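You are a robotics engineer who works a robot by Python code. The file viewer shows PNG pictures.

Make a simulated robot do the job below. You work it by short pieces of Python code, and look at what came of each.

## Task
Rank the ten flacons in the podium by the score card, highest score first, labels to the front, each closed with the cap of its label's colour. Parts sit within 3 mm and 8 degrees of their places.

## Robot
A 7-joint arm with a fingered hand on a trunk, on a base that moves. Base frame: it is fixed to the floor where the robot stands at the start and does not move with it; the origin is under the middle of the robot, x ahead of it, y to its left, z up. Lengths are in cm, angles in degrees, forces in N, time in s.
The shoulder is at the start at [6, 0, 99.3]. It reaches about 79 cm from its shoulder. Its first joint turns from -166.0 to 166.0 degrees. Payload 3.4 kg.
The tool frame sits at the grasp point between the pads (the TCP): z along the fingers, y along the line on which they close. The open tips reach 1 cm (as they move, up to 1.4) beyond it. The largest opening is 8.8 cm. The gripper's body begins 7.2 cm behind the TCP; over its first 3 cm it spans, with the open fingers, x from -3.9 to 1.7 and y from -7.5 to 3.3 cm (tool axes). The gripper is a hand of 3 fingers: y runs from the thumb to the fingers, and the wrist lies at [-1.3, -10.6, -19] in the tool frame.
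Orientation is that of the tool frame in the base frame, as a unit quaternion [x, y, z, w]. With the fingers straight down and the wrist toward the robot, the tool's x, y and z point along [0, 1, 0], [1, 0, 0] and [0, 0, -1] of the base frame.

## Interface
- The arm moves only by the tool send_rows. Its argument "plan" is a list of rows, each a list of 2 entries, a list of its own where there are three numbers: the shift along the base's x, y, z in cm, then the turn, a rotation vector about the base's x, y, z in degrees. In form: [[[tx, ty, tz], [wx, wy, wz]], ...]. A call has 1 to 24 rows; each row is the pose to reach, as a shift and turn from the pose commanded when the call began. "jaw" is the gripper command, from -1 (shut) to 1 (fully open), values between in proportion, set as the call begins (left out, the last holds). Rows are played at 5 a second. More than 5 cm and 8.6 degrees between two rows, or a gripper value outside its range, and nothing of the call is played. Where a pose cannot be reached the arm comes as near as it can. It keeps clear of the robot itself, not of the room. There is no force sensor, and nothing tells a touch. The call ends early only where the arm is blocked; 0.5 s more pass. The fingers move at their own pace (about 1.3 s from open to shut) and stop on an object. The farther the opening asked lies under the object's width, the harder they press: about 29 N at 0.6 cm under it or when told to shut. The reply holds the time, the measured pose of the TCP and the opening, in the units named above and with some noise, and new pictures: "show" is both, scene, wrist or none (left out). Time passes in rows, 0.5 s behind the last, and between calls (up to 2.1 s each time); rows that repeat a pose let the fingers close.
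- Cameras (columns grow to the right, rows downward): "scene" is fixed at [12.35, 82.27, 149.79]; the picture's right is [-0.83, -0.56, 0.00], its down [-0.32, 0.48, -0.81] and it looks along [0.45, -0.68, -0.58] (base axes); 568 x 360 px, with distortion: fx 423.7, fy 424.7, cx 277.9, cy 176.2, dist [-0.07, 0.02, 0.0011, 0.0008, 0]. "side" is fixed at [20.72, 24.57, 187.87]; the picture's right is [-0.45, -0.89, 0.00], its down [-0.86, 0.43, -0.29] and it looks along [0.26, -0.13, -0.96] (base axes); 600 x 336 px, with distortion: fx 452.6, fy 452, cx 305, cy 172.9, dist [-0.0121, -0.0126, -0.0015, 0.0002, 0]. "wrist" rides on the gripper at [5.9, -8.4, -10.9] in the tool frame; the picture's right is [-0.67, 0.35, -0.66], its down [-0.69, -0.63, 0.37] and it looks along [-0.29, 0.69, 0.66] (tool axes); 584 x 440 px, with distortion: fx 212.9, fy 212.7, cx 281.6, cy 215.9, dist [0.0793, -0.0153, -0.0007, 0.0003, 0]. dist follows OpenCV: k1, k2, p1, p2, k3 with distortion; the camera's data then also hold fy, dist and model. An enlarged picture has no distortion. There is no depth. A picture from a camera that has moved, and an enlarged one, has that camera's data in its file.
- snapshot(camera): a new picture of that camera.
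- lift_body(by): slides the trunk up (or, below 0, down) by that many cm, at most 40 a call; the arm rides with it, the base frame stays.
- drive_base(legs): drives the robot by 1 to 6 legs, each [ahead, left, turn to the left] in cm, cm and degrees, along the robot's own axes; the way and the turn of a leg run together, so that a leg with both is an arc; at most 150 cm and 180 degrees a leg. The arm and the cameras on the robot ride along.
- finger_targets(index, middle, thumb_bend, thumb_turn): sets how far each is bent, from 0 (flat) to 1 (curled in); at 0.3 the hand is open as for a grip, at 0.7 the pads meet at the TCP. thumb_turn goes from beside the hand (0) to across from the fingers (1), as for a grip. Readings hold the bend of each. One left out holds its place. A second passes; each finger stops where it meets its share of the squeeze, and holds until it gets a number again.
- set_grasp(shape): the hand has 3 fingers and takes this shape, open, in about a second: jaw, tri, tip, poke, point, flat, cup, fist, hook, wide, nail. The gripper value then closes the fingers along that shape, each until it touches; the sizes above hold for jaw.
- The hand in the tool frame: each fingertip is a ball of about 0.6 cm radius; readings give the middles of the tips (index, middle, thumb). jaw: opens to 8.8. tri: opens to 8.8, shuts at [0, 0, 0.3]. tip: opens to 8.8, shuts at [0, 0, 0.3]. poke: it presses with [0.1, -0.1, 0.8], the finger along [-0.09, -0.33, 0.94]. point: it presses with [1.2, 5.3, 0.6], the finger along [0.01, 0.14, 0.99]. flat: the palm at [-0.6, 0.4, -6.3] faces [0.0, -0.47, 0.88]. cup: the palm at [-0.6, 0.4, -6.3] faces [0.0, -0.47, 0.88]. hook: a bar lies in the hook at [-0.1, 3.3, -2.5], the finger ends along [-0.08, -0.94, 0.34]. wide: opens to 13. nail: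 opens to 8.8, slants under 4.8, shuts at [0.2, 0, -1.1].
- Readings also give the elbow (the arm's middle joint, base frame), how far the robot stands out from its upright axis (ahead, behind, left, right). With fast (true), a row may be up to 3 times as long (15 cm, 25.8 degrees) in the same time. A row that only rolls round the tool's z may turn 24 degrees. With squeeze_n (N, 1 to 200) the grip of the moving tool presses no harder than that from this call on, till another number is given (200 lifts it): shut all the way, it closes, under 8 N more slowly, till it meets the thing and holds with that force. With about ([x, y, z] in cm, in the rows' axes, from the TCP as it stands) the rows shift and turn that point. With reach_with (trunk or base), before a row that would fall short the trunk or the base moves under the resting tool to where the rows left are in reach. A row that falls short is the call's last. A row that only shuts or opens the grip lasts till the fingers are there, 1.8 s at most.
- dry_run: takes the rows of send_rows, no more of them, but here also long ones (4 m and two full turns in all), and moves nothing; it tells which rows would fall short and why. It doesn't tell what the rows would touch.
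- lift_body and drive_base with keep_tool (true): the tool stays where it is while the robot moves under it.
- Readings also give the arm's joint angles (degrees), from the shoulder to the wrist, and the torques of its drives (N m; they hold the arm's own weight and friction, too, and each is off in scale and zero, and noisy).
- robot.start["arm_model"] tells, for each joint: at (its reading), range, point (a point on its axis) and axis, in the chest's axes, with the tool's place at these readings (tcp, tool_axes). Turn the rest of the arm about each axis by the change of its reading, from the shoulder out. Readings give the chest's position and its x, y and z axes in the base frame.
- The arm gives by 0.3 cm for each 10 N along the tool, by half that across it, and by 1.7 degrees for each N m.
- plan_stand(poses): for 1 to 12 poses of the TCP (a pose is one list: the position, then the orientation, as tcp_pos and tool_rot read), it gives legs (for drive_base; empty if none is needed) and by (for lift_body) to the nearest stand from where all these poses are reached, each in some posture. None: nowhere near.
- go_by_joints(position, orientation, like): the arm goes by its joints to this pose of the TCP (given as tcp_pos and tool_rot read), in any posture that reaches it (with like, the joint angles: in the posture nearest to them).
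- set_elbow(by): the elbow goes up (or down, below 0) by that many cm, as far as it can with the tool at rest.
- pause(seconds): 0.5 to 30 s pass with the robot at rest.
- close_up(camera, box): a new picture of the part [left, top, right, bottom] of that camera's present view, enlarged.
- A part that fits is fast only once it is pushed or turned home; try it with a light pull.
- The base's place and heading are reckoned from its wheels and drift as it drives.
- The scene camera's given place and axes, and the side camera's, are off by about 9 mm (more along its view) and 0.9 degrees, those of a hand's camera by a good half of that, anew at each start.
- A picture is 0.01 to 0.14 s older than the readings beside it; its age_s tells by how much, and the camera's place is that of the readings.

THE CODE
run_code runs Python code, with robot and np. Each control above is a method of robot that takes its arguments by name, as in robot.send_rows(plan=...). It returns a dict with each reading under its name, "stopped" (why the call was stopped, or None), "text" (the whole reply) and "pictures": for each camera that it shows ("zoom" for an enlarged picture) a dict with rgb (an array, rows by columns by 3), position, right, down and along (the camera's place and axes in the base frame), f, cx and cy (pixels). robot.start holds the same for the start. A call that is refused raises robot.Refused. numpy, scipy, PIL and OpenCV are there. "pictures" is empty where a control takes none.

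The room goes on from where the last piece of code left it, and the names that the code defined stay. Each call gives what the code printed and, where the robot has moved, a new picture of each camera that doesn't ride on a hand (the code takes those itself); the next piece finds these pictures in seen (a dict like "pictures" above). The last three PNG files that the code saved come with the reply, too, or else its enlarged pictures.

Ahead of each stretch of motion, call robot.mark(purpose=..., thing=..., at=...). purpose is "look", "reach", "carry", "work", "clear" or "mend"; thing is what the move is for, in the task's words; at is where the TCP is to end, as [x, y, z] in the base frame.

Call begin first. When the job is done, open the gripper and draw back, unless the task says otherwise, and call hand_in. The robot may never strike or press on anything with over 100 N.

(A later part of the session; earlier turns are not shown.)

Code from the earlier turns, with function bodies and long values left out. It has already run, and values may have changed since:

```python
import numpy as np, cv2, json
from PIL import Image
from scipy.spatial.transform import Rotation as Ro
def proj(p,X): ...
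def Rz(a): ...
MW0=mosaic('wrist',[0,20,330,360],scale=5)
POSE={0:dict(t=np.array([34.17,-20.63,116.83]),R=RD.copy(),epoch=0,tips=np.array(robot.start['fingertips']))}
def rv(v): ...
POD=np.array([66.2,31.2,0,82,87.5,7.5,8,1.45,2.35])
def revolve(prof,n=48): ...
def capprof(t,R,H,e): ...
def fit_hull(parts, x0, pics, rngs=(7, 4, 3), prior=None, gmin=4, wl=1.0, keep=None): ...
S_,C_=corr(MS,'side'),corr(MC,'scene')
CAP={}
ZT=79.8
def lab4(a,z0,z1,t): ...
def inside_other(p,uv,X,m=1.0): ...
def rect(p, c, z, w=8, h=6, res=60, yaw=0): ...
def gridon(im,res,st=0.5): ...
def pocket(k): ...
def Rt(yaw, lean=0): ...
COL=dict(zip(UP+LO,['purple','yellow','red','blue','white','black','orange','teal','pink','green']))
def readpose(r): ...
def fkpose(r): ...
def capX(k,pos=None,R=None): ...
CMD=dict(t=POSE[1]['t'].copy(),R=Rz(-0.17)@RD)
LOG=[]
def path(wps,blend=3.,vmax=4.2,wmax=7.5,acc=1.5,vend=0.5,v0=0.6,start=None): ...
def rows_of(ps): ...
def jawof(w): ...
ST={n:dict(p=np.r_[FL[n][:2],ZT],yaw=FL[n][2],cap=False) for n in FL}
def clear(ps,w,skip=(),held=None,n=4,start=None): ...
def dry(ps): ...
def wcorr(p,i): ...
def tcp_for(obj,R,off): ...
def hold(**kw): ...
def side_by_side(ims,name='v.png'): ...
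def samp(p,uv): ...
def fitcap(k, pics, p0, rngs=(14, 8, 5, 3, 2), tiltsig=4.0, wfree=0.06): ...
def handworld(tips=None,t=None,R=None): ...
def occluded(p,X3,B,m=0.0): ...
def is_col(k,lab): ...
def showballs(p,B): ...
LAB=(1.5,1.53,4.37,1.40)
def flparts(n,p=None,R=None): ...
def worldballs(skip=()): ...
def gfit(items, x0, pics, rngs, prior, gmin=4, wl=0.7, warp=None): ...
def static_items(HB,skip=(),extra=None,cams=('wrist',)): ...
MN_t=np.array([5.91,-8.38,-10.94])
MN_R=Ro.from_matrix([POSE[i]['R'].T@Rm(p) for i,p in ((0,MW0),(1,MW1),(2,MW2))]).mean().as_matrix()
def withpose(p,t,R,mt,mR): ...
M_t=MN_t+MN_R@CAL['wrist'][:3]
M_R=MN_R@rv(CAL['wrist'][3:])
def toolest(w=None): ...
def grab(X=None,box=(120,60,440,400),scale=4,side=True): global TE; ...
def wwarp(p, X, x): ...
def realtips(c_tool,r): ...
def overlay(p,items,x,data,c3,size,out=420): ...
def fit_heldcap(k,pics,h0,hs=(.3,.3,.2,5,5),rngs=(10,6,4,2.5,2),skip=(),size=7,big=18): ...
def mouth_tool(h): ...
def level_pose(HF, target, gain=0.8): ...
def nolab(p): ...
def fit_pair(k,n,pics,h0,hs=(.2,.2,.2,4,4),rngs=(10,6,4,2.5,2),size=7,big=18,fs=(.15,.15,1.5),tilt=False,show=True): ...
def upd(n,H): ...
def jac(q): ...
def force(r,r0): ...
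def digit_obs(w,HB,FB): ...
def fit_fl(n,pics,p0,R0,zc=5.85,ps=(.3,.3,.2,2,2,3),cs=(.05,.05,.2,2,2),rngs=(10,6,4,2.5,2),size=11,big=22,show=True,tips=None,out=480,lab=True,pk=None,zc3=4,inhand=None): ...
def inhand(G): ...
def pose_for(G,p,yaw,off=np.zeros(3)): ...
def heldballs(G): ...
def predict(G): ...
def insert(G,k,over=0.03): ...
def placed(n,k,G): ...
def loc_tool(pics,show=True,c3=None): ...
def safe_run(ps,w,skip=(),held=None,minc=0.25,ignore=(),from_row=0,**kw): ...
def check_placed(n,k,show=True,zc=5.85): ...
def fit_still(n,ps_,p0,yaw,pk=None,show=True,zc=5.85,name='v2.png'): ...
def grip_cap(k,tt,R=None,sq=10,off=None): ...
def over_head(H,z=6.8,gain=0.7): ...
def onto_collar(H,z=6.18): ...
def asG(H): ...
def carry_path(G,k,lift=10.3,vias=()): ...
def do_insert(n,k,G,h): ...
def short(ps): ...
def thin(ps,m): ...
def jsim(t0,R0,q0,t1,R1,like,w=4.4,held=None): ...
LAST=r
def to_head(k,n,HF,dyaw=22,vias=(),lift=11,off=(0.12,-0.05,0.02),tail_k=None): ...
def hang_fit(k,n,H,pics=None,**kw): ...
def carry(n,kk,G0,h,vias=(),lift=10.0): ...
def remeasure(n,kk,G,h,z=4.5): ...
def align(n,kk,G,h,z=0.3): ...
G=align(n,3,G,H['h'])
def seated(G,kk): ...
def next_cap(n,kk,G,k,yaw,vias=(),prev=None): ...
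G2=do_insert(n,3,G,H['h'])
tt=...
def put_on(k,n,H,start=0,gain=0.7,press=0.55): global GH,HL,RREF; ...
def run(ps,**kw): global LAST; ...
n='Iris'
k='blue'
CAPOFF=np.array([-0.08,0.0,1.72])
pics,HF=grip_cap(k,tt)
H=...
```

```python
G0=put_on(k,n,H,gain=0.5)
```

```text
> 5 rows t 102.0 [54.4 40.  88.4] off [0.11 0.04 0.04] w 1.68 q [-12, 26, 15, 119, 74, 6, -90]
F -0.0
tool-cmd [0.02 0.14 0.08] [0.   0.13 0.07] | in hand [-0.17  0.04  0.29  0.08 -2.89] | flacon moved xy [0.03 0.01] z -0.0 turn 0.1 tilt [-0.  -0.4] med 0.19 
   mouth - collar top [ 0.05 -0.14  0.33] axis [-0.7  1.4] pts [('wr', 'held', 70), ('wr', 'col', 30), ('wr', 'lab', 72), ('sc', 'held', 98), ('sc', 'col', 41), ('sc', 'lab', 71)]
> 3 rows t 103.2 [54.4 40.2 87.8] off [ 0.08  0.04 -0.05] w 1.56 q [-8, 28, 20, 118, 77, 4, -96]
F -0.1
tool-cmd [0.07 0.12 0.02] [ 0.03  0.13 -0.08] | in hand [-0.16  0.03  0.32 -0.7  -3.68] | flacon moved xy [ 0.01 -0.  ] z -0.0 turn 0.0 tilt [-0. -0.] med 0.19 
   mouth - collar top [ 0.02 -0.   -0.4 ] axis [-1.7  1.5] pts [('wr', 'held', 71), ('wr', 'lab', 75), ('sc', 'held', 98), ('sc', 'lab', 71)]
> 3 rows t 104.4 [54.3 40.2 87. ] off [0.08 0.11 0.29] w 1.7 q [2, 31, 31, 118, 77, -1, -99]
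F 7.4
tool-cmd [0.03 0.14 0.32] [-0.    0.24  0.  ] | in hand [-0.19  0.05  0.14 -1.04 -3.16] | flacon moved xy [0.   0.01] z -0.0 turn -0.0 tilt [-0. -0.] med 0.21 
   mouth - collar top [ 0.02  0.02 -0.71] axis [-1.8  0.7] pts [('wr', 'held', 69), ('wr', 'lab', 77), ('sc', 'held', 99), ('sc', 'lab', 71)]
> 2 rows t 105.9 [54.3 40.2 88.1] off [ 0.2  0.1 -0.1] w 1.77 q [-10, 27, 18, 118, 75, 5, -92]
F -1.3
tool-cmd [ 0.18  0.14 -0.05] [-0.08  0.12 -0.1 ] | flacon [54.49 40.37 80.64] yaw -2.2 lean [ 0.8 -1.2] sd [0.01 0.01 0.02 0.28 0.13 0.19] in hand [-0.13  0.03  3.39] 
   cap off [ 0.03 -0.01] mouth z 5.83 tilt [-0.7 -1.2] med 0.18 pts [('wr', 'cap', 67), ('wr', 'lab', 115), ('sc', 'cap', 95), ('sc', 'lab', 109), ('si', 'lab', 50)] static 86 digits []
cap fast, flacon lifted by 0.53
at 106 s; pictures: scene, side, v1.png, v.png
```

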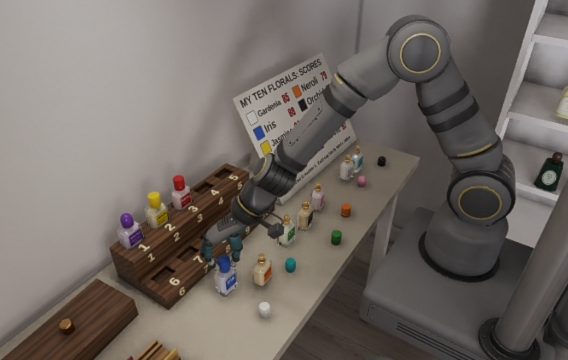

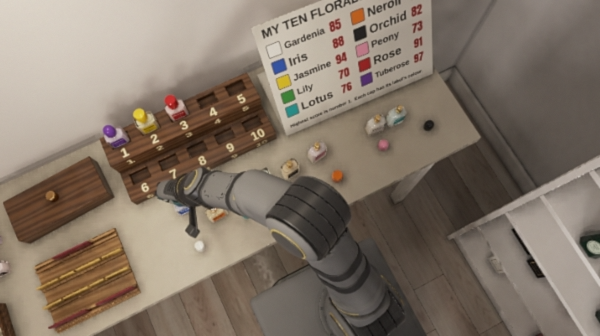

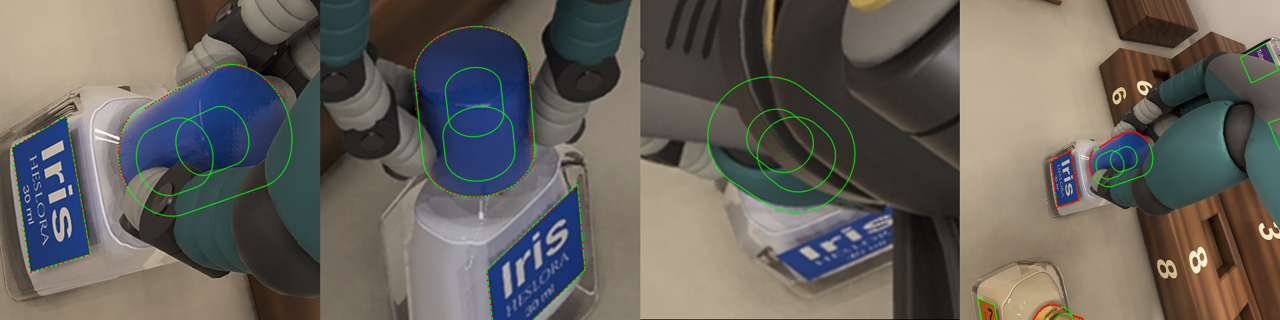

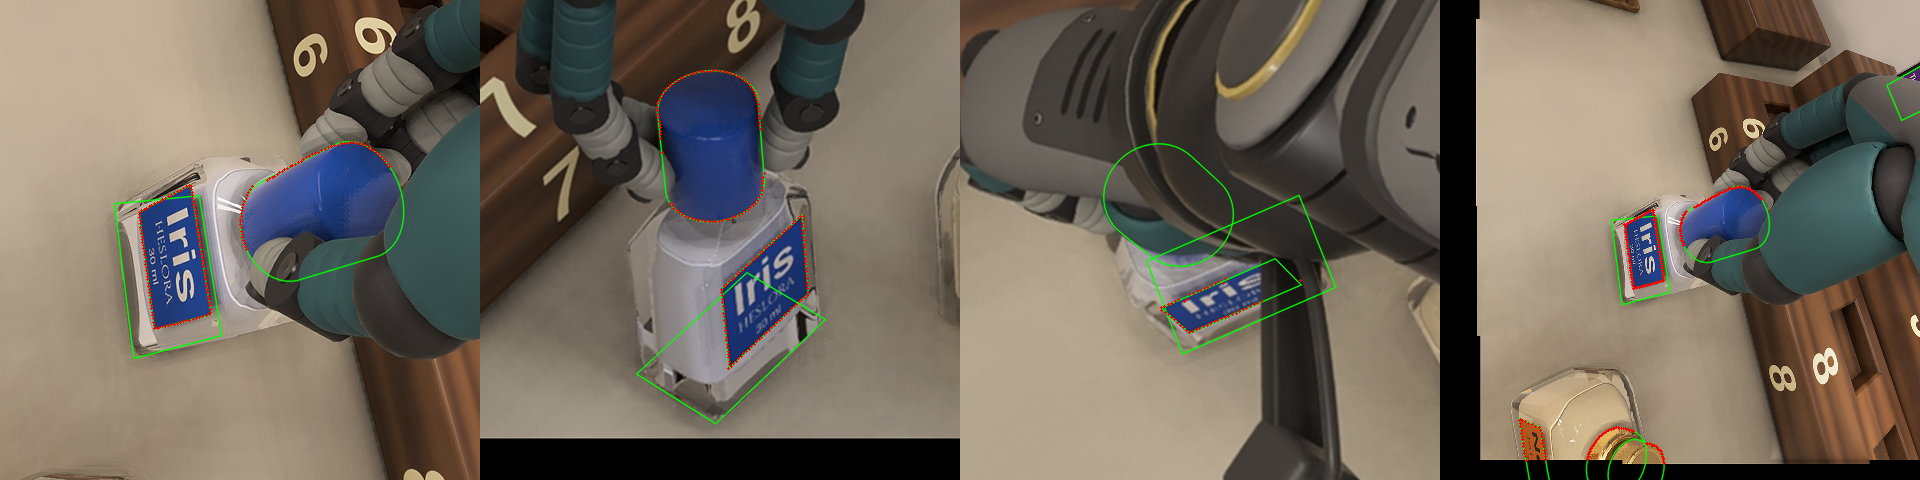

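```python
def good(G,kk,tol=0.3):
    e=G['p']-pocket(kk);return np.hypot(*e[:2])<tol and np.degrees(np.arccos(min(1,G['R'][2,2])))<1.6 and abs(G['yaw'])<2
def place(n,kk,G0,h,vias=()):
    global G,G2
    G=carry(n,kk,G0,h,vias)
    if not good(G,kk): G=align(n,kk,G,h,z=.35)
    if not good(G,kk): print('CHECK align');return False
    G2=do_insert(n,kk,G,h);print('seated',seated(G2,kk));return seated(G2,kk)
ok=place(n,4,G0,HL['h'])
```

```text
12 every row is in reach [(0.6, 'podup', 10, 84), (1.1, 'Rose', 8, 99), (2.0, 'table', 0, 93), (2.85, 'Neroli', 0, 85), (3.09, 'wall', 10, 15)]
> 12 rows t 108.8 [73.7 24.7 97. ] off [ 0.21 -0.26 -0.02] w 1.7 q [-9, 46, -15, 65, 48, 51, -70]
tool-cmd [ 0.24 -0.15  0.02] [ 0.02 -0.05  0.04] | flacon [74.11 24.42 89.72] yaw -0.8 lean [-0.7  0.2] sd [0.01 0.01 0.01 0.26 0.14 0.2 ] in hand [-0.18  0.03  3.32] 
   cap off [0.04 0.03] mouth z 5.8 tilt [ 0.6 -0.6] med 0.23 pts [('wr', 'cap', 75), ('wr', 'lab', 115), ('sc', 'cap', 89), ('sc', 'lab', 96), ('si', 'cap', 57), ('si', 'lab', 84)] static 55 digits [(2, [0.2, 0.3]), (3, [0.5, 0.4]), (4, [0.3, -0.2]), (5, [-0.7, -0.2])]
   base - pocket top [ 0.21 -0.2   0.69]
> 5 rows t 110.2 [73.6 24.9 95. ] off [ 0.08 -0.08  0.09] w 1.7 q [-8, 48, -14, 66, 48, 49, -71]
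F 0.5
tool-cmd [0.08 0.02 0.08] [-0.   -0.17  0.01] | flacon [73.83 24.71 87.72] yaw -0.2 lean [-0.5  0.6] sd [0.01 0.01 0.01 0.25 0.15 0.2 ] in hand [-0.23  0.04  3.34] 
   cap off [0.04 0.02] mouth z 5.81 tilt [ 0.5 -0.7] med 0.2 pts [('wr', 'cap', 76), ('wr', 'lab', 114), ('sc', 'cap', 89), ('sc', 'lab', 96), ('si', 'cap', 56), ('si', 'lab', 82)] static 69 digits [(2, [0.3, 0.4]), (3, [0.5, 0.4]), (4, [-0.1, -0.5])]
   base - pocket top [-0.07  0.09 -1.31]
seated True
at 110 s; pictures: scene, side, v.png
```

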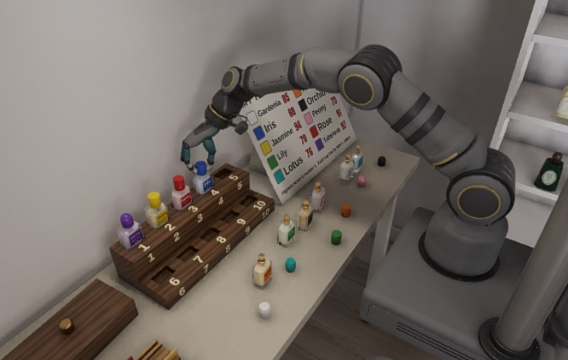

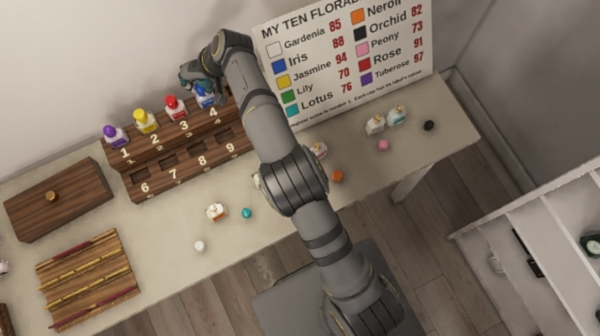

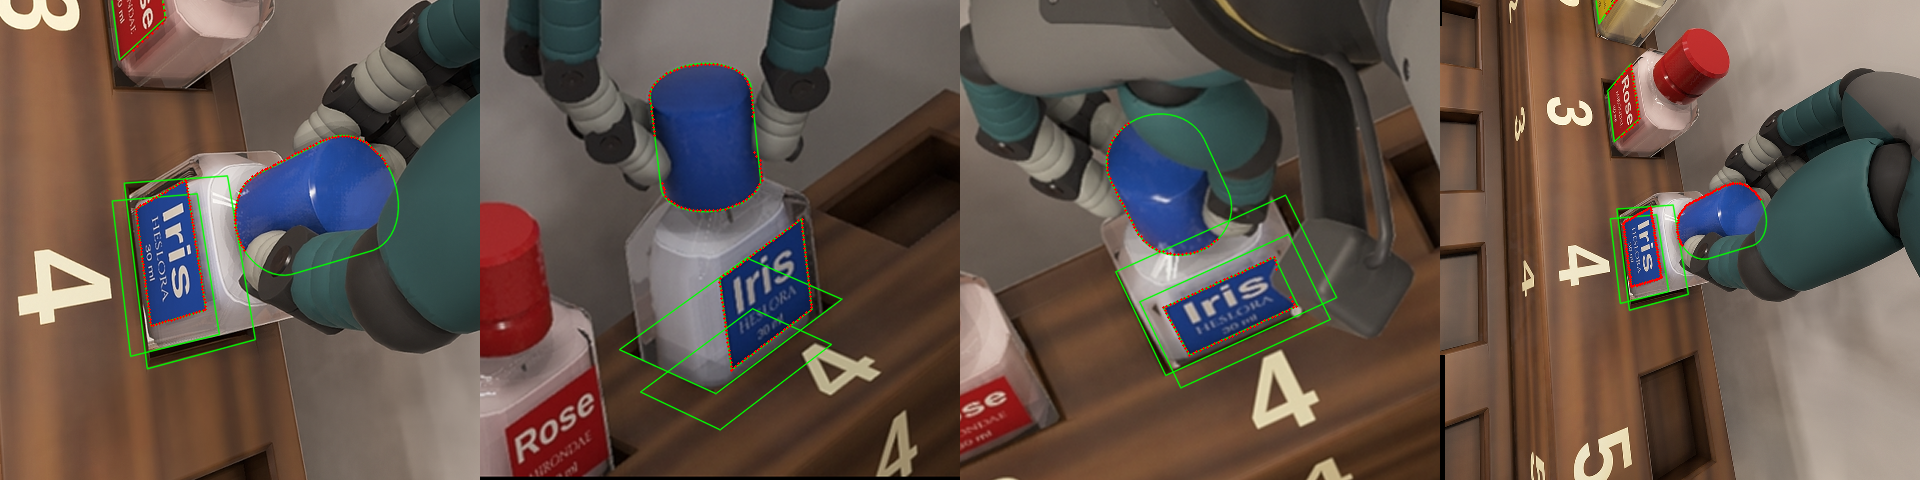

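```python
x=CAP['white'].copy();prof=capprof('barrel',*CAP['teal'][3:6])
xx,m,_=fit_hull(lambda x:[revolve(prof)+[x[0],x[1],CAP['teal'][2]]],x[:2],[S_,C_],gmin=2);print(x,xx,m,CAP['teal'])
CAP['white']=np.r_[xx,CAP['teal'][2:]]
CAPOFF=np.array([-0.08,0.0,1.68])
tt=next_cap(n,4,G2,'white',75,vias=[((58,34,99),Rt(62),8)])
def labrect(p,pf,Rf,w=4.6,h=5.6,res=60,zc=2.8,xo=1.4):
    us=(np.arange(int(w*res))-(int(w*res)-1)/2)/res;vs=(np.arange(int(h*res))-(int(h*res)-1)/2)/res
    U,V=np.meshgrid(us,vs);X=np.stack([-xo+0*U,-U,zc-V],-1)@Rf.T+pf
    uv=proj(p,X).astype(np.float32);return cv2.remap(p['rgb'],uv[...,0],uv[...,1],cv2.INTER_CUBIC)
s=ST['Gardenia'];W_=wcorr(withpose(MW0,POSE[0]['t'],POSE[0]['R'],MN_t,MN_R),0)
def stretch(im): 
    a=im.astype(np.float32);lo,hi=np.percentile(a,2),np.percentile(a,99.5);return np.clip((a-lo)/(hi-lo)*255,0,255).astype(np.uint8)
side_by_side([gridon(stretch(labrect(p,s['p'],Rz(s['yaw']))),60) for p in (S_,C_)]+[gridon(stretch(rect(S_,s['p'],z,6,5.6,60,s['yaw'])),60) for z in (ZT,ZT+3.5)],'v1.png');print(s)
```

```text
[44.40943339 40.94013284 80.14259558  1.26515447  2.56812178  0.22264702] [44.41561055 40.93749766] 0.5704499203951084 [46.56919866 28.05878537 80.05021239  1.23007252  2.70601752  0.22454435]
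chain ok [(0.63, 'table', 12, 11), (0.9, 'Iris', 0, 23), (2.67, 'Rose', 0, 11), (2.84, 'wall', 0, 15)]
> 1 rows t 111.6 [73.6 24.9 95. ] off [ 0.11 -0.    0.08] w 4.31 q [-8, 48, -14, 66, 48, 49, -71]
12 every row is in reach [(0.9, 'Iris', 0, 23), (1.43, 'white', 11, 11), (2.67, 'Rose', 0, 11), (2.84, 'wall', 0, 15), (3.63, 'table', 11, 11)]
> 12 rows t 114.4 [44.2 41.  84.8] off [ 0.01 -0.3   0.05] w 4.37 q [-20, 24, 8, 131, 94, 23, -137]
tool-cmd [-0.01 -0.19  0.1 ] corr [ 0.02  0.07  0.02 -0.06  0.76 -0.06] med 0.22 n 161
Iris base - pocket [-0.07  0.11 -1.3 ] yaw 0.5 lean [-0.1 -0.6] cap off [ 0.04 -0.02] mouth 5.78 tilt [-0.2  0.3] med 0.2 [('sc', 'cap', 108), ('sc', 'lab', 96), ('si', 'cap', 106), ('si', 'lab', 89)]
{'p': array([51.97760905, -9.74547367, 80.10700216]), 'yaw': np.float64(-5.196149795598109), 'cap': False}
at 114 s; pictures: scene, side, v2.png, v1.png
```

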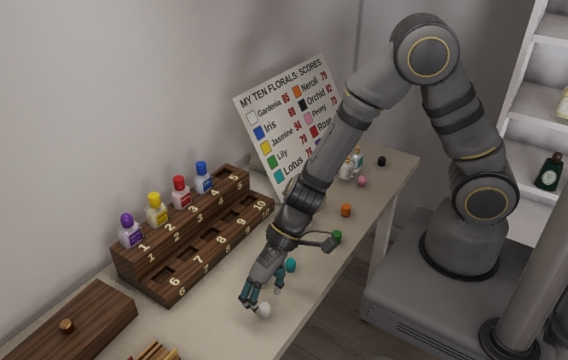

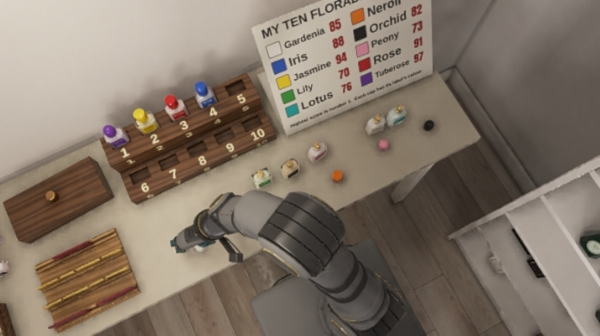

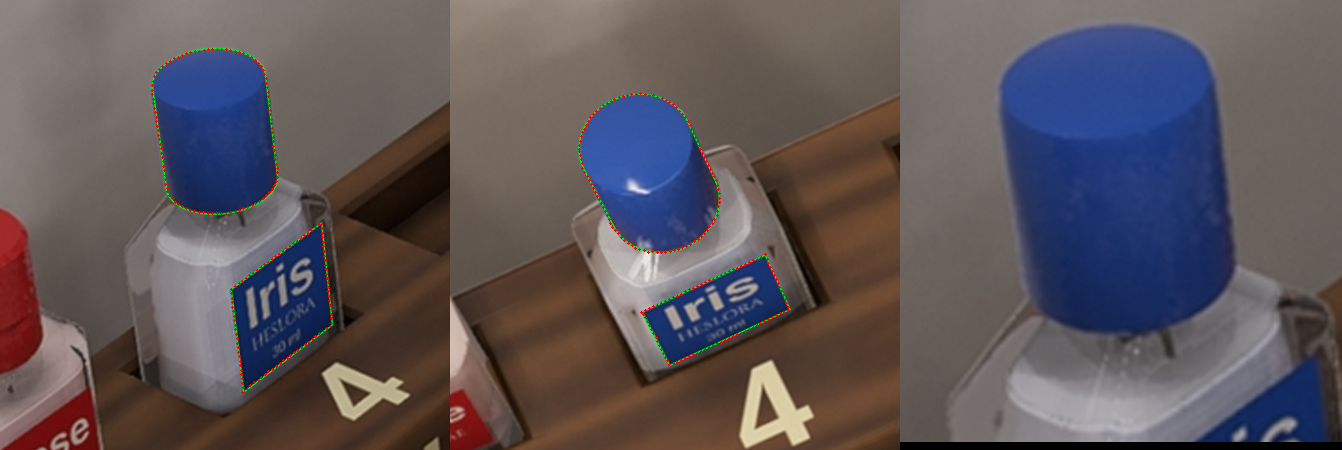

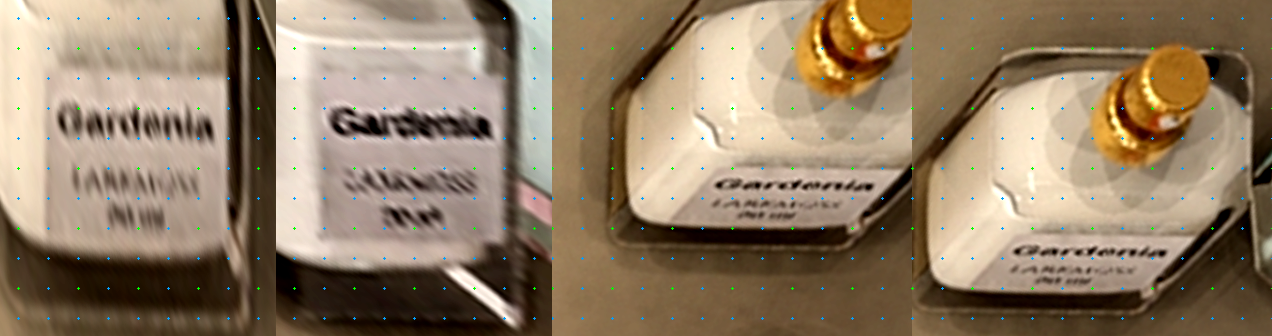

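```python
n='Gardenia';k='white'
pics,HF=grip_cap(k,tt)
```

```text
4 every row is in reach [(0.53, 'table', 3, 11), (4.07, 'Neroli', 3, 61), (8.67, 'teal', 3, 35), (12.01, 'Lily', 3, 82), (13.69, 'podlow', 3, 15)]
> 4 rows t 115.7 [44.4 41.1 81.7] off [-0.03 -0.16  0.02] w 4.37 q [-21, 31, 7, 129, 105, 24, -150]
> 1 rows t 117.3 [44.4 41.1 81.7] off [-0.05 -0.15  0.01] w 1.94 q [-21, 31, 7, 129, 105, 24, -150]
tool corr [-0.01  0.06  0.   -0.06  1.06  0.01] tool-cmd [-0.06 -0.12  0.05] | in hand [-0.15  0.02  0.35 -0.76 -0.71] sd [0.01 0.01 0.01 0.8  0.52] med 0.19 
   mouth [44.44 41.01 80.08] axis [ 0.  -0.3] pts [('wrist', 'held', 63), ('wrist', 'Neroli', 55), ('scene', 'held', 61), ('side', 'held', 21)]
at 117 s; pictures: scene, side, v.png
```

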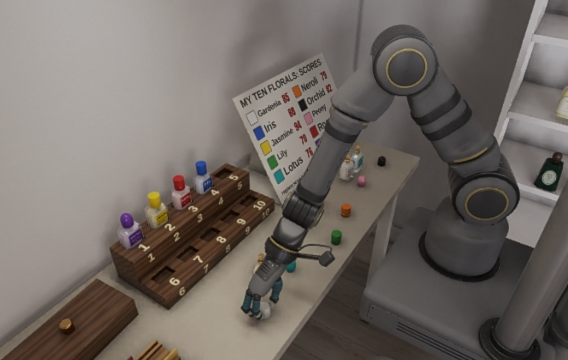

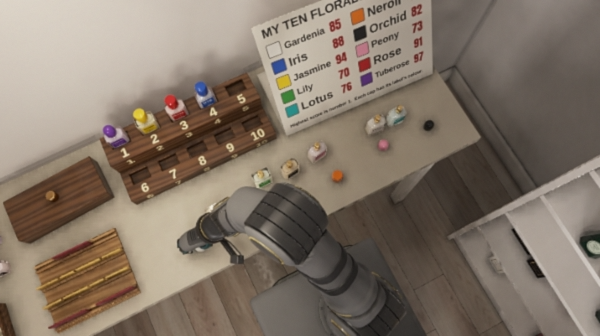

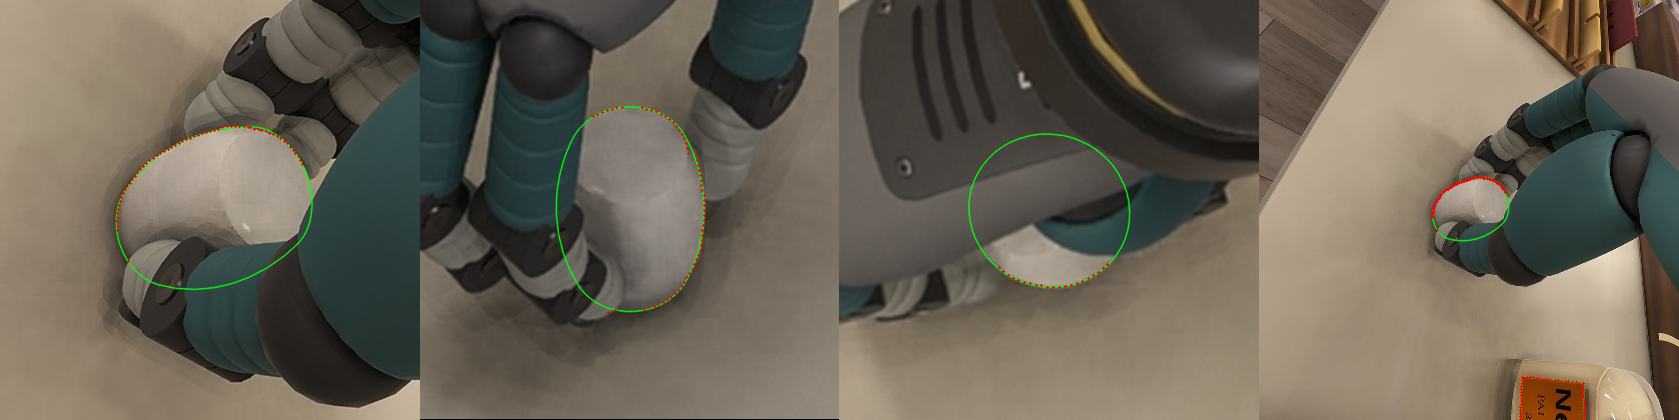

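```python
for dy in (10,20,30): print(dy,clear([(pocket(5)+[0,0,6.2],Rt(dy))],4.4,(),start=dict(t=pocket(5)+[0,0,11],R=Rt(dy)),n=3))
HF['h'][3:]*=0.5
H=to_head(k,n,HF,dyaw=20,vias=[((51,22,93),Rt(52),10)],tail_k=5)
pics=grab(X=ST[n]['p']+[0,0,4.5])
wq=withpose(pics[0],H['t'],H['R'],M_t,M_R)
side_by_side([gridon(stretch(labrect(p,ST[n]['p'],Rz(ST[n]['yaw']))),60) for p in (wq,pics[1],pics[2])],'v1.png')
```

```text
10 [(1.84, 'wall', 0, 15), (4.09, 'card', 0, 67), (4.21, 'Iris', 0, 11)]
20 [(1.88, 'wall', 0, 15), (3.23, 'card', 0, 67), (3.77, 'Iris', 0, 11)]
30 [(2.05, 'wall', 0, 15), (2.34, 'card', 0, 64), (3.36, 'Iris', 0, 11)]
chain ok [(1.88, 'wall', 0, 15), (3.18, 'card', 1, 67), (3.73, 'Iris', 1, 11)]
16 every row is in reach [(0.43, 'Gardenia', 13, 84), (3.12, 'Peony', 8, 84), (3.2, 'Orchid', 7, 84), (3.34, 'Lily', 5, 84), (3.5, 'Neroli', 2, 84)]
> 16 rows t 121.8 [51.8 -9.5 90.1] off [ 0.01 -0.12  0.17] w 1.96 q [24, 32, -29, 108, 71, 50, -114]
tool-cmd [0.15 0.01 0.18] [0.11 0.13 0.08] | in hand [-0.2   0.    0.25 -2.57  0.4 ] | flacon moved xy [-0.01  0.  ] z 0.0 turn -0.0 tilt [-0.  0.] med 0.27 
   mouth - collar top [0.08 0.04 2.16] axis [-2.2 -1.1] pts [('wr', 'held', 68), ('wr', 'col', 56), ('sc', 'held', 37), ('sc', 'noz', 24), ('sc', 'col', 39), ('si', 'held', 40), ('si', 'col', 44)]
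at 122 s; pictures: scene, side, v.png, v1.png
```

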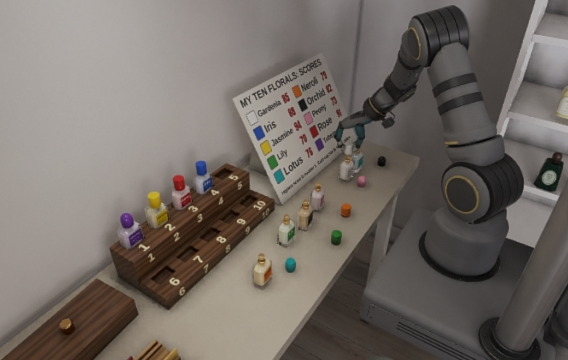

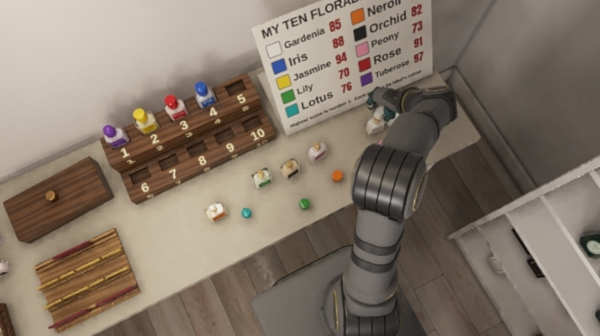

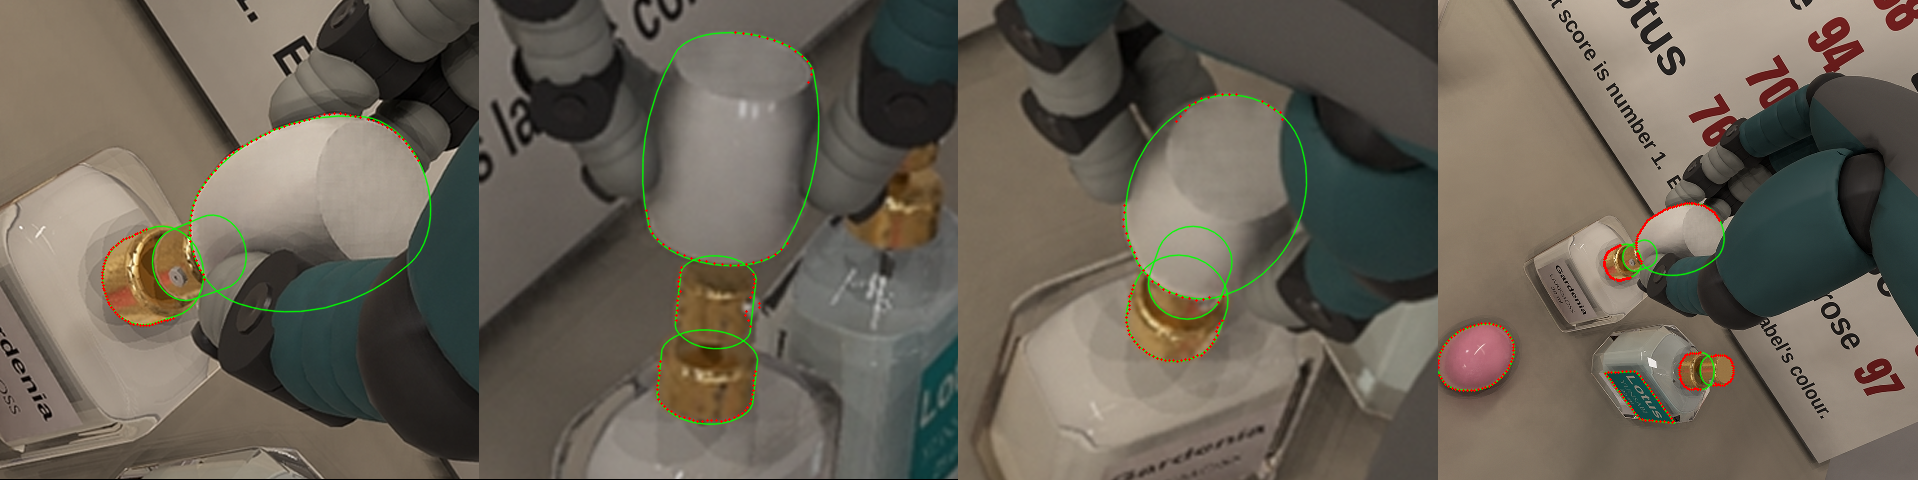

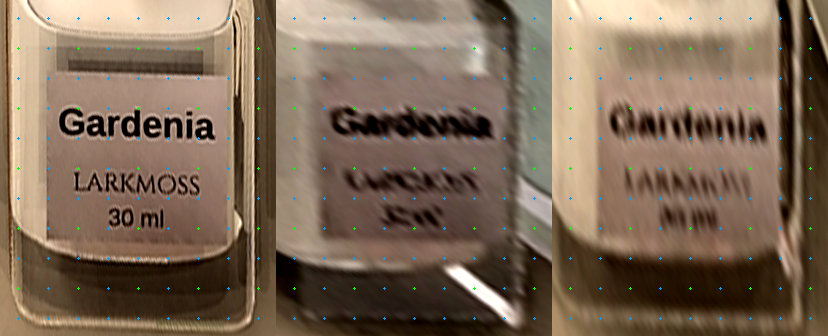

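```python
ST['Gardenia']['yaw']=-6.0
gray=lambda im:cv2.cvtColor(im,cv2.COLOR_RGB2GRAY).astype(np.float32)
LT={'Gardenia':gray(labrect(wq,ST[n]['p'],Rz(-6.0)))}
def label_obs(n,p,pf,Rf,WB):
    out=[];res=60;T0_=LT[n];I0=gray(labrect(p,pf,Rf));sg=1.5 if p['cam']=='wrist' else 3
    hp=lambda im,s:cv2.GaussianBlur(im,(0,0),s)-cv2.GaussianBlur(im,(0,0),14)
    Tm=hp(T0_,np.hypot(sg,0 if p['cam']=='wrist' else 2.5));I=hp(I0,sg)
    for u,z,a,b in ((-.72,3.53,.65,.42),(.72,3.53,.65,.42),(-.55,2.3,.6,.58),(.55,2.3,.6,.58)):
        Pl=np.array([-1.4,-u,z]);X=np.array([Pl+[0,i*a,j*b] for i in (-1,0,1) for j in (-1,0,1)])@Rf.T+pf
        uv=proj(p,X);h_,w_=p['rgb'].shape[:2]
        if (uv<8).any() or (uv[:,0]>w_-8).any() or (uv[:,1]>h_-8).any() or occluded(p,X,WB,0.05).any(): continue
        cx,cy=int(round(u*res+137.5)),int(round((2.8-z)*res+167.5));ia,ib,S=int(a*res),int(b*res),30
        m=cv2.matchTemplate(I[cy-ib-S:cy+ib+S+1,cx-ia-S:cx+ia+S+1],Tm[cy-ib:cy+ib+1,cx-ia:cx+ia+1],cv2.TM_CCOEFF_NORMED);j,i=np.unravel_index(m.argmax(),m.shape)
        if m.max()<0.72 or not(0<i<2*S and 0<j<2*S): continue
        sub=lambda a,b,c:0.5*(a-c)/(a-2*b+c)
        du=(i+sub(*m[j,i-1:i+2])-S)/res;dv=(j+sub(*m[j-1:j+2,i])-S)/res
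        out.append((p,Pl,proj(p,Rf@(Pl+[0,-du,-dv])+pf),round(float(m.max()),2)))
    return out
def fit_fl(n,pics,p0,R0,zc=5.85,ps=(.3,.3,.2,2,2,3),cs=(.05,.05,.2,2,2),rngs=(10,6,4,2.5,2),size=11,big=22,show=True,tips=None,out=400,lab=True,pk=None,zc3=4):
    k=COL[n];t,R=TE;HB=handworld(tips,t,R);X0=capX(k,np.zeros(3));L0=lab4(*LAB);p0=np.array(p0,float)
    def fpose(x):
        dR=rv(x[9:12]);return p0+x[6:9]+R0@[0,0,4]-dR@R0@[0,0,4],dR@R0
    def XC(x):
        p,Rf=fpose(x);return (X0@rv([x[15],x[16],0]).T+[x[12],x[13],zc+x[14]])@Rf.T+p
    def XL(x):
        p,Rf=fpose(x);return L0@Rf.T+p
    WB=np.vstack([HB,worldballs((k,n))]);nf=R0@[-1,0,0];pale=n in LT
    items=[dict(X=XC,keep=lambda p,X3,uv,ins,x:is_col(k,ins)&~occluded(p,X3,WB,0.05),name='cap'),
           dict(X=XL,keep=lambda p,X3,uv,ins,x:(not pale)&~occluded(p,X3,WB,.1)&~inside_other(p,proj(p,X3),XC(x),3)&(((p['position']-X3)@nf)/np.linalg.norm(p['position']-X3,axis=1)>0.12),name='lab')]
    FB=np.array([[*(p0+R0@[0,y,z]),1.5] for y in (-.9,.9) for z in (1.2,2.7,4.2)]+[[*(p0+R0@[0,0,z]),1.3] for z in (6.5,7.6)])
    items+=static_items(HB,(k,n),extra=FB)
    w=pics[0];DO=digit_obs(w,HB,FB) if pk else [];LO_=[];x=np.zeros(17)
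    def prior(x):
        o=[x/np.r_[[.06]*3,[.1]*3,ps,cs]*0.7]
        for _,c,uv in DO: o+=[(proj(w,wwarp(w,c,x))-uv)/1.5]*12
        p,Rf=fpose(x)
        for q,Pl,uv,_ in LO_: o+=[(proj(q,wwarp(q,Rf@Pl+p,x))-uv)/q['rs']]*8
        return np.concatenate(o)
    for it in range(2 if pale else 1):
        if pale: LO_=sum([label_obs(n,q,*fpose(x),WB) for q in pics],[])
        x,m,data,sd=gfit(items,x,pics,rngs if it==0 else (3,2),prior,warp=wwarp)
    p,Rf=fpose(x);yaw=np.degrees(np.arctan2(Rf[1,0],Rf[0,0]));tt,RR=t+x[:3],rv(x[3:6])@R
    print('tool-cmd',(tt-CMD['t']).round(2),'| flacon',p.round(2),'yaw',round(yaw,1),'lean',np.degrees(Rf[:2,2]).round(1),'sd',sd[9:12].round(1),'in hand',((p+Rf@[0,0,4]-tt)@RR).round(2),'cap off',x[12:14].round(2),'mouth z',round(zc+x[14],2),'tilt',x[15:].round(1),'med',round(m,2),[(d[0]['cam'][:2]+items[d[1]]['name'][0]+str(len(d[2]))) for d in data if d[1]<2],'digits',len(DO),[(q['cam'][:2],sc_,np.linalg.norm(proj(q,wwarp(q,Rf@Pl+p,x))-uv).round(1).item()) for q,Pl,uv,sc_ in LO_])
    base=lambda x:np.array([[a*1.35,b*2.1,0] for a,b in ((1,1),(1,-1),(-1,-1),(-1,1))])@fpose(x)[1].T+fpose(x)[0]
    its=items+[dict(X=base)]
    if pk:
        print('   base - pocket top',(p-pocket(pk)).round(2));its.append(dict(X=lambda x:np.array([[a*1.62,b*2.37,0] for a,b in ((1,1),(1,-1),(-1,-1),(-1,1))])@Rz(POD[2]).T+pocket(pk)))
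    if show: side_by_side([overlay(q,its,x,data,p+[0,0,zc3],size,out) for q in pics])
    return dict(p=p,R=Rf,yaw=yaw,zc=zc+x[14],t=tt,Rt=RR,x=x)
G0=put_on(k,n,H,gain=0.5)
```

```text
> 5 rows t 123.3 [51.7 -9.6 88.3] off [-0.07 -0.02  0.12] w 1.95 q [25, 34, -28, 108, 73, 48, -117]
F 0.0
tool-cmd [0.09 0.04 0.13] [0.17 0.13 0.12] | in hand [-0.21  0.    0.25 -3.4   0.35] | flacon moved xy [-0.02  0.01] z 0.02 turn 0.0 tilt [ 0. -0.] med 0.22 
   mouth - collar top [-0.02  0.02  0.23] axis [-2.2 -0.8] pts [('wr', 'held', 67), ('wr', 'col', 27), ('sc', 'held', 42), ('sc', 'col', 33), ('si', 'held', 37)]
> 3 rows t 124.5 [51.8 -9.6 87.7] off [-0.08  0.04  0.27] w 1.88 q [25, 35, -27, 108, 74, 48, -117]
F 4.8
tool-cmd [0.03 0.13 0.28] [0.11 0.14 0.09] | in hand [-0.19 -0.02  0.14 -5.62 -3.37] | flacon moved xy [ 0.03 -0.04] z 0.0 turn 0.0 tilt [0. 0.] med 0.23 
   mouth - collar top [-0.07  0.08 -0.02] axis [-5.2  2.3] pts [('wr', 'held', 65), ('sc', 'held', 41), ('sc', 'col', 24), ('si', 'held', 41)]
CHECK after collar
at 125 s; pictures: scene, side, v.png
```

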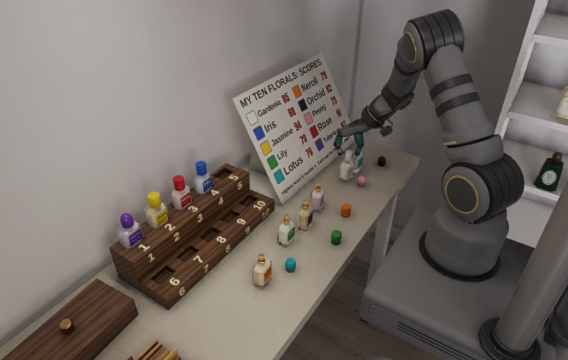

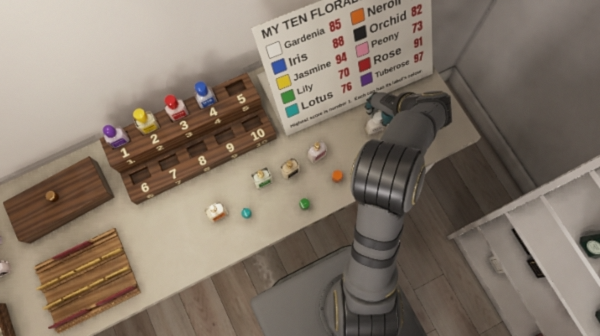

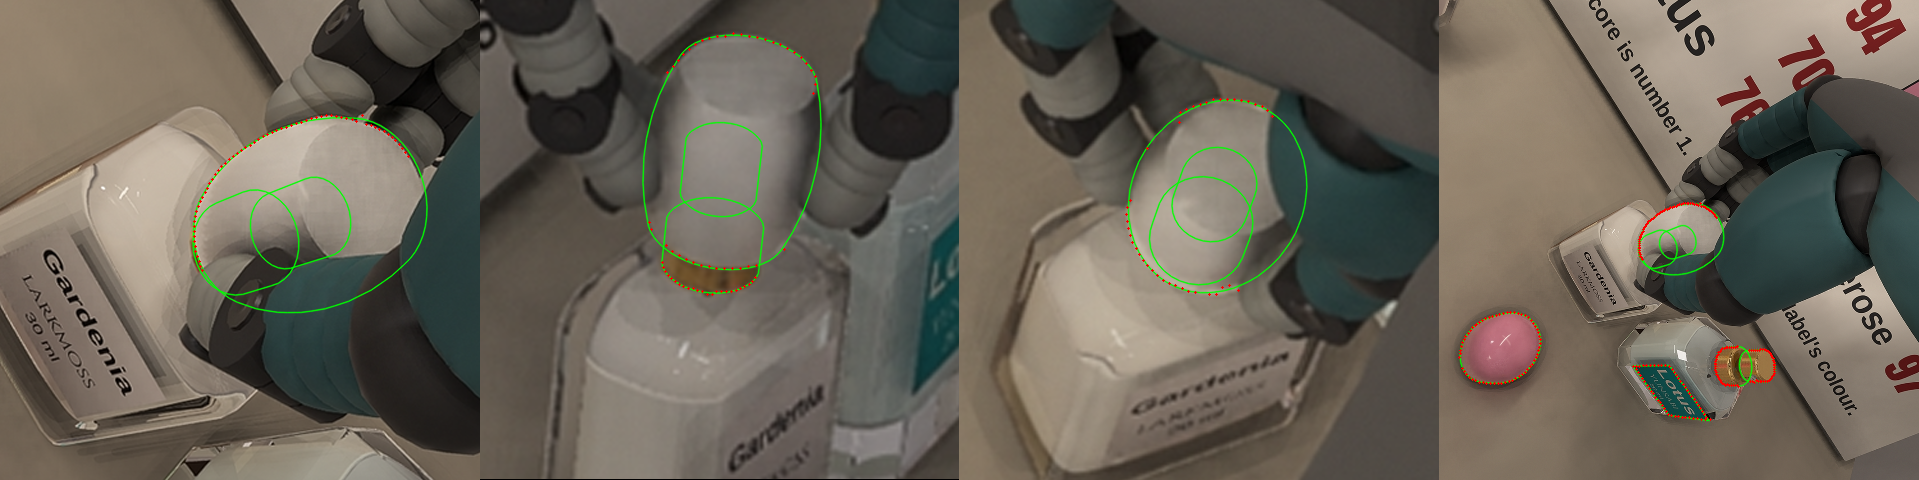

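```python
def relevel(k,n,H,z=0.2,gain=0.85):
    global HL
    H=dict(H);H['t']=H['t'].copy();sag=H['t'][2]-CMD['t'][2]-0.08
    b,Rn=level_pose(H,H['top']+[0,0,z],gain);b[2]+=max(sag,0)+0.08
    robot.mark(purpose='mend',thing=f'{k} cap caught on the collar',at=b.round(2).tolist())
    a=np.r_[CMD['t'][:2],b[2]-.1]
    r=run([(a,CMD['R']),(b,Rn)]);print('F',force(r,RREF))
    pics=grab(X=ST[n]['p']+[0,0,6.5]);HL=fit_pair(k,n,pics,H['h'],hs=(.1,.1,.12,2,2),fs=(.1,.1,.5));return HL
H=relevel(k,n,HL)
```

```text
> 2 rows t 125.5 [51.9 -9.7 88.3] off [-0.08  0.06 -0.01] w 1.85 q [23, 37, -29, 103, 66, 51, -107]
F -0.1
tool-cmd [0.06 0.11 0.02] [0.14 0.12 0.03] | in hand [-0.18 -0.04  0.24 -5.86 -2.08] | flacon moved xy [-0.02  0.01] z 0.03 turn 0.0 tilt [ 0. -0.] med 0.25 
   mouth - collar top [ 0.03 -0.04  0.09] axis [-0.3 -0.9] pts [('wr', 'held', 65), ('wr', 'col', 23), ('sc', 'held', 38), ('sc', 'col', 31), ('si', 'held', 47)]
at 125 s; pictures: scene, side, v.png
```

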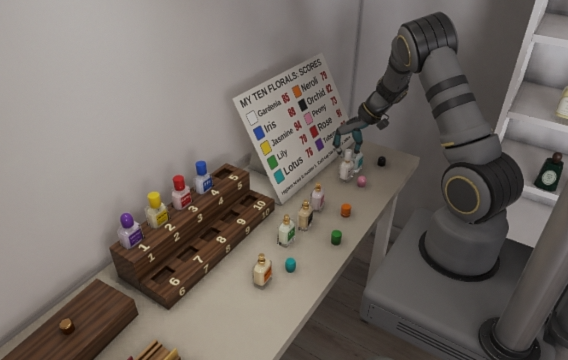

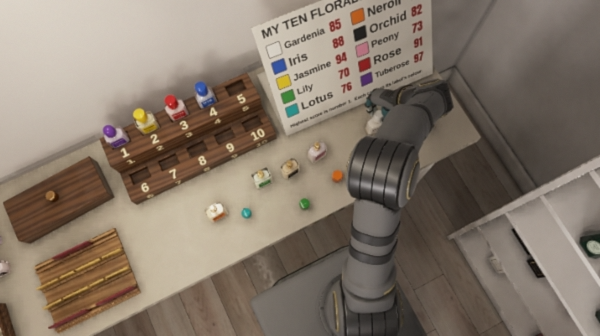

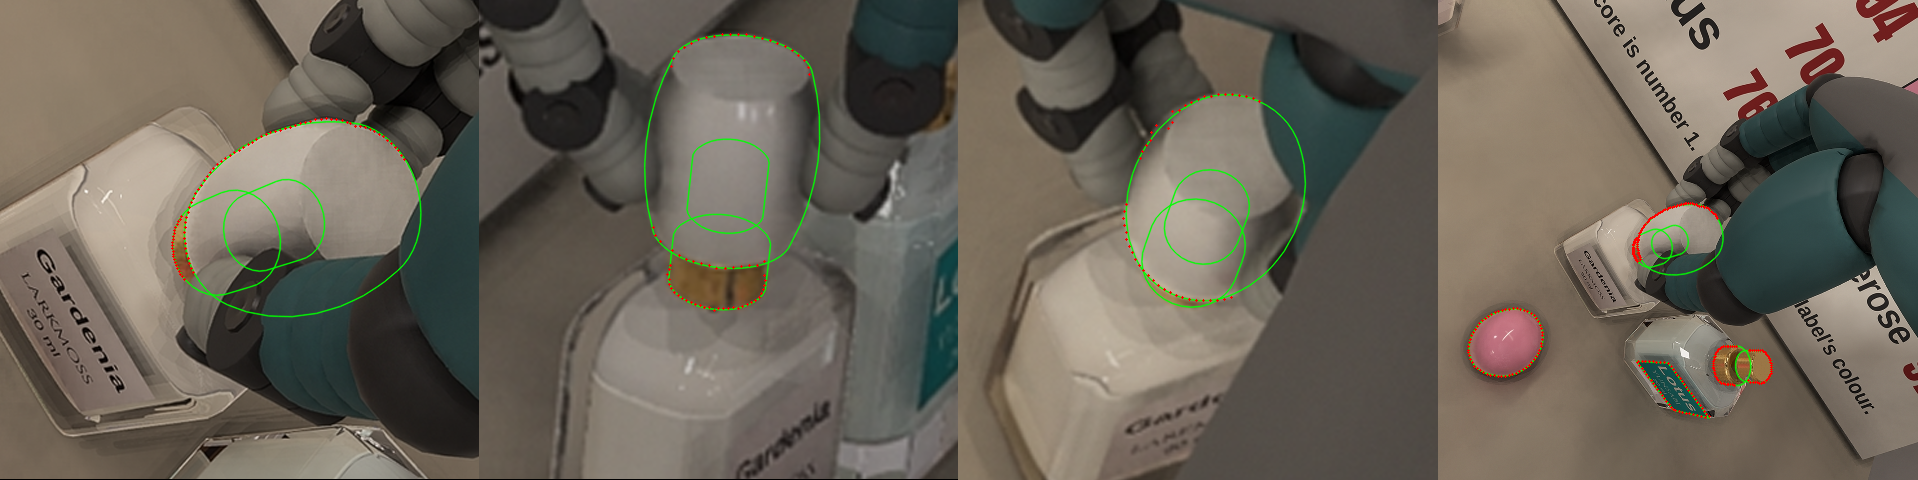

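```python
H=dict(H);H['mouth']=H['mouth']-np.r_[(H['mouth']-H['top'])[:2]*0.6,0]
G0=put_on(k,n,H,start=1)
```

```text
> 3 rows t 126.4 [51.9 -9.7 87.8] off [ 0.04 -0.01 -0.01] w 1.85 q [23, 38, -29, 103, 67, 50, -108]
F -0.1
tool-cmd [0.14 0.07 0.01] [0.13 0.12 0.05] | in hand [-0.18 -0.04  0.23 -5.99 -0.99] | flacon moved xy [ 0.04 -0.05] z 0.0 turn 0.0 tilt [0. 0.] med 0.27 
   mouth - collar top [ 0.04  0.03 -0.3 ] axis [-0.2 -1.9] pts [('wr', 'held', 66), ('sc', 'held', 41), ('sc', 'col', 20), ('si', 'held', 42)]
> 3 rows t 127.4 [51.9 -9.7 87. ] off [0.18 0.04 0.33] w 1.75 q [24, 39, -28, 102, 68, 50, -109]
F 4.3
tool-cmd [0.25 0.07 0.38] [0.15 0.09 0.  ] | in hand [-0.15 -0.01  0.13 -4.69 -3.12] | flacon moved xy [0. 0.] z 0.0 turn 0.0 tilt [0. 0.] med 0.28 
   mouth - collar top [ 0.17 -0.07 -0.72] axis [0.4 0.5] pts [('wr', 'held', 66), ('sc', 'held', 25), ('si', 'held', 40)]
> 2 rows t 128.3 [51.9 -9.7 88. ] off [ 0.14  0.03 -0.06] w 1.65 q [24, 38, -29, 103, 67, 50, -108]
F -1.7
tool-cmd [ 0.18  0.1  -0.04] | flacon [51.87 -9.86 80.59] yaw -6.1 lean [1.9 0.4] sd [0.4 0.4 0.4] in hand [-0.34  0.19  3.36] cap off [ 0.01 -0.  ] mouth z 5.79 tilt [-0.6 -1. ] med 0.14 ['wrc65', 'scc25', 'sic45'] digits 0 [('wr', 0.99, 0.1), ('wr', 0.99, 0.1), ('wr', 0.98, 0.0), ('wr', 0.97, 0.1), ('sc', 0.95, 0.0), ('sc', 0.97, 0.1), ('sc', 0.93, 0.1), ('sc', 0.93, 0.1), ('si', 0.96, 0.1), ('si', 0.91, 0.1)]
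cap fast, flacon lifted by 0.49
at 128 s; pictures: scene, side, v1.png, v.png
```

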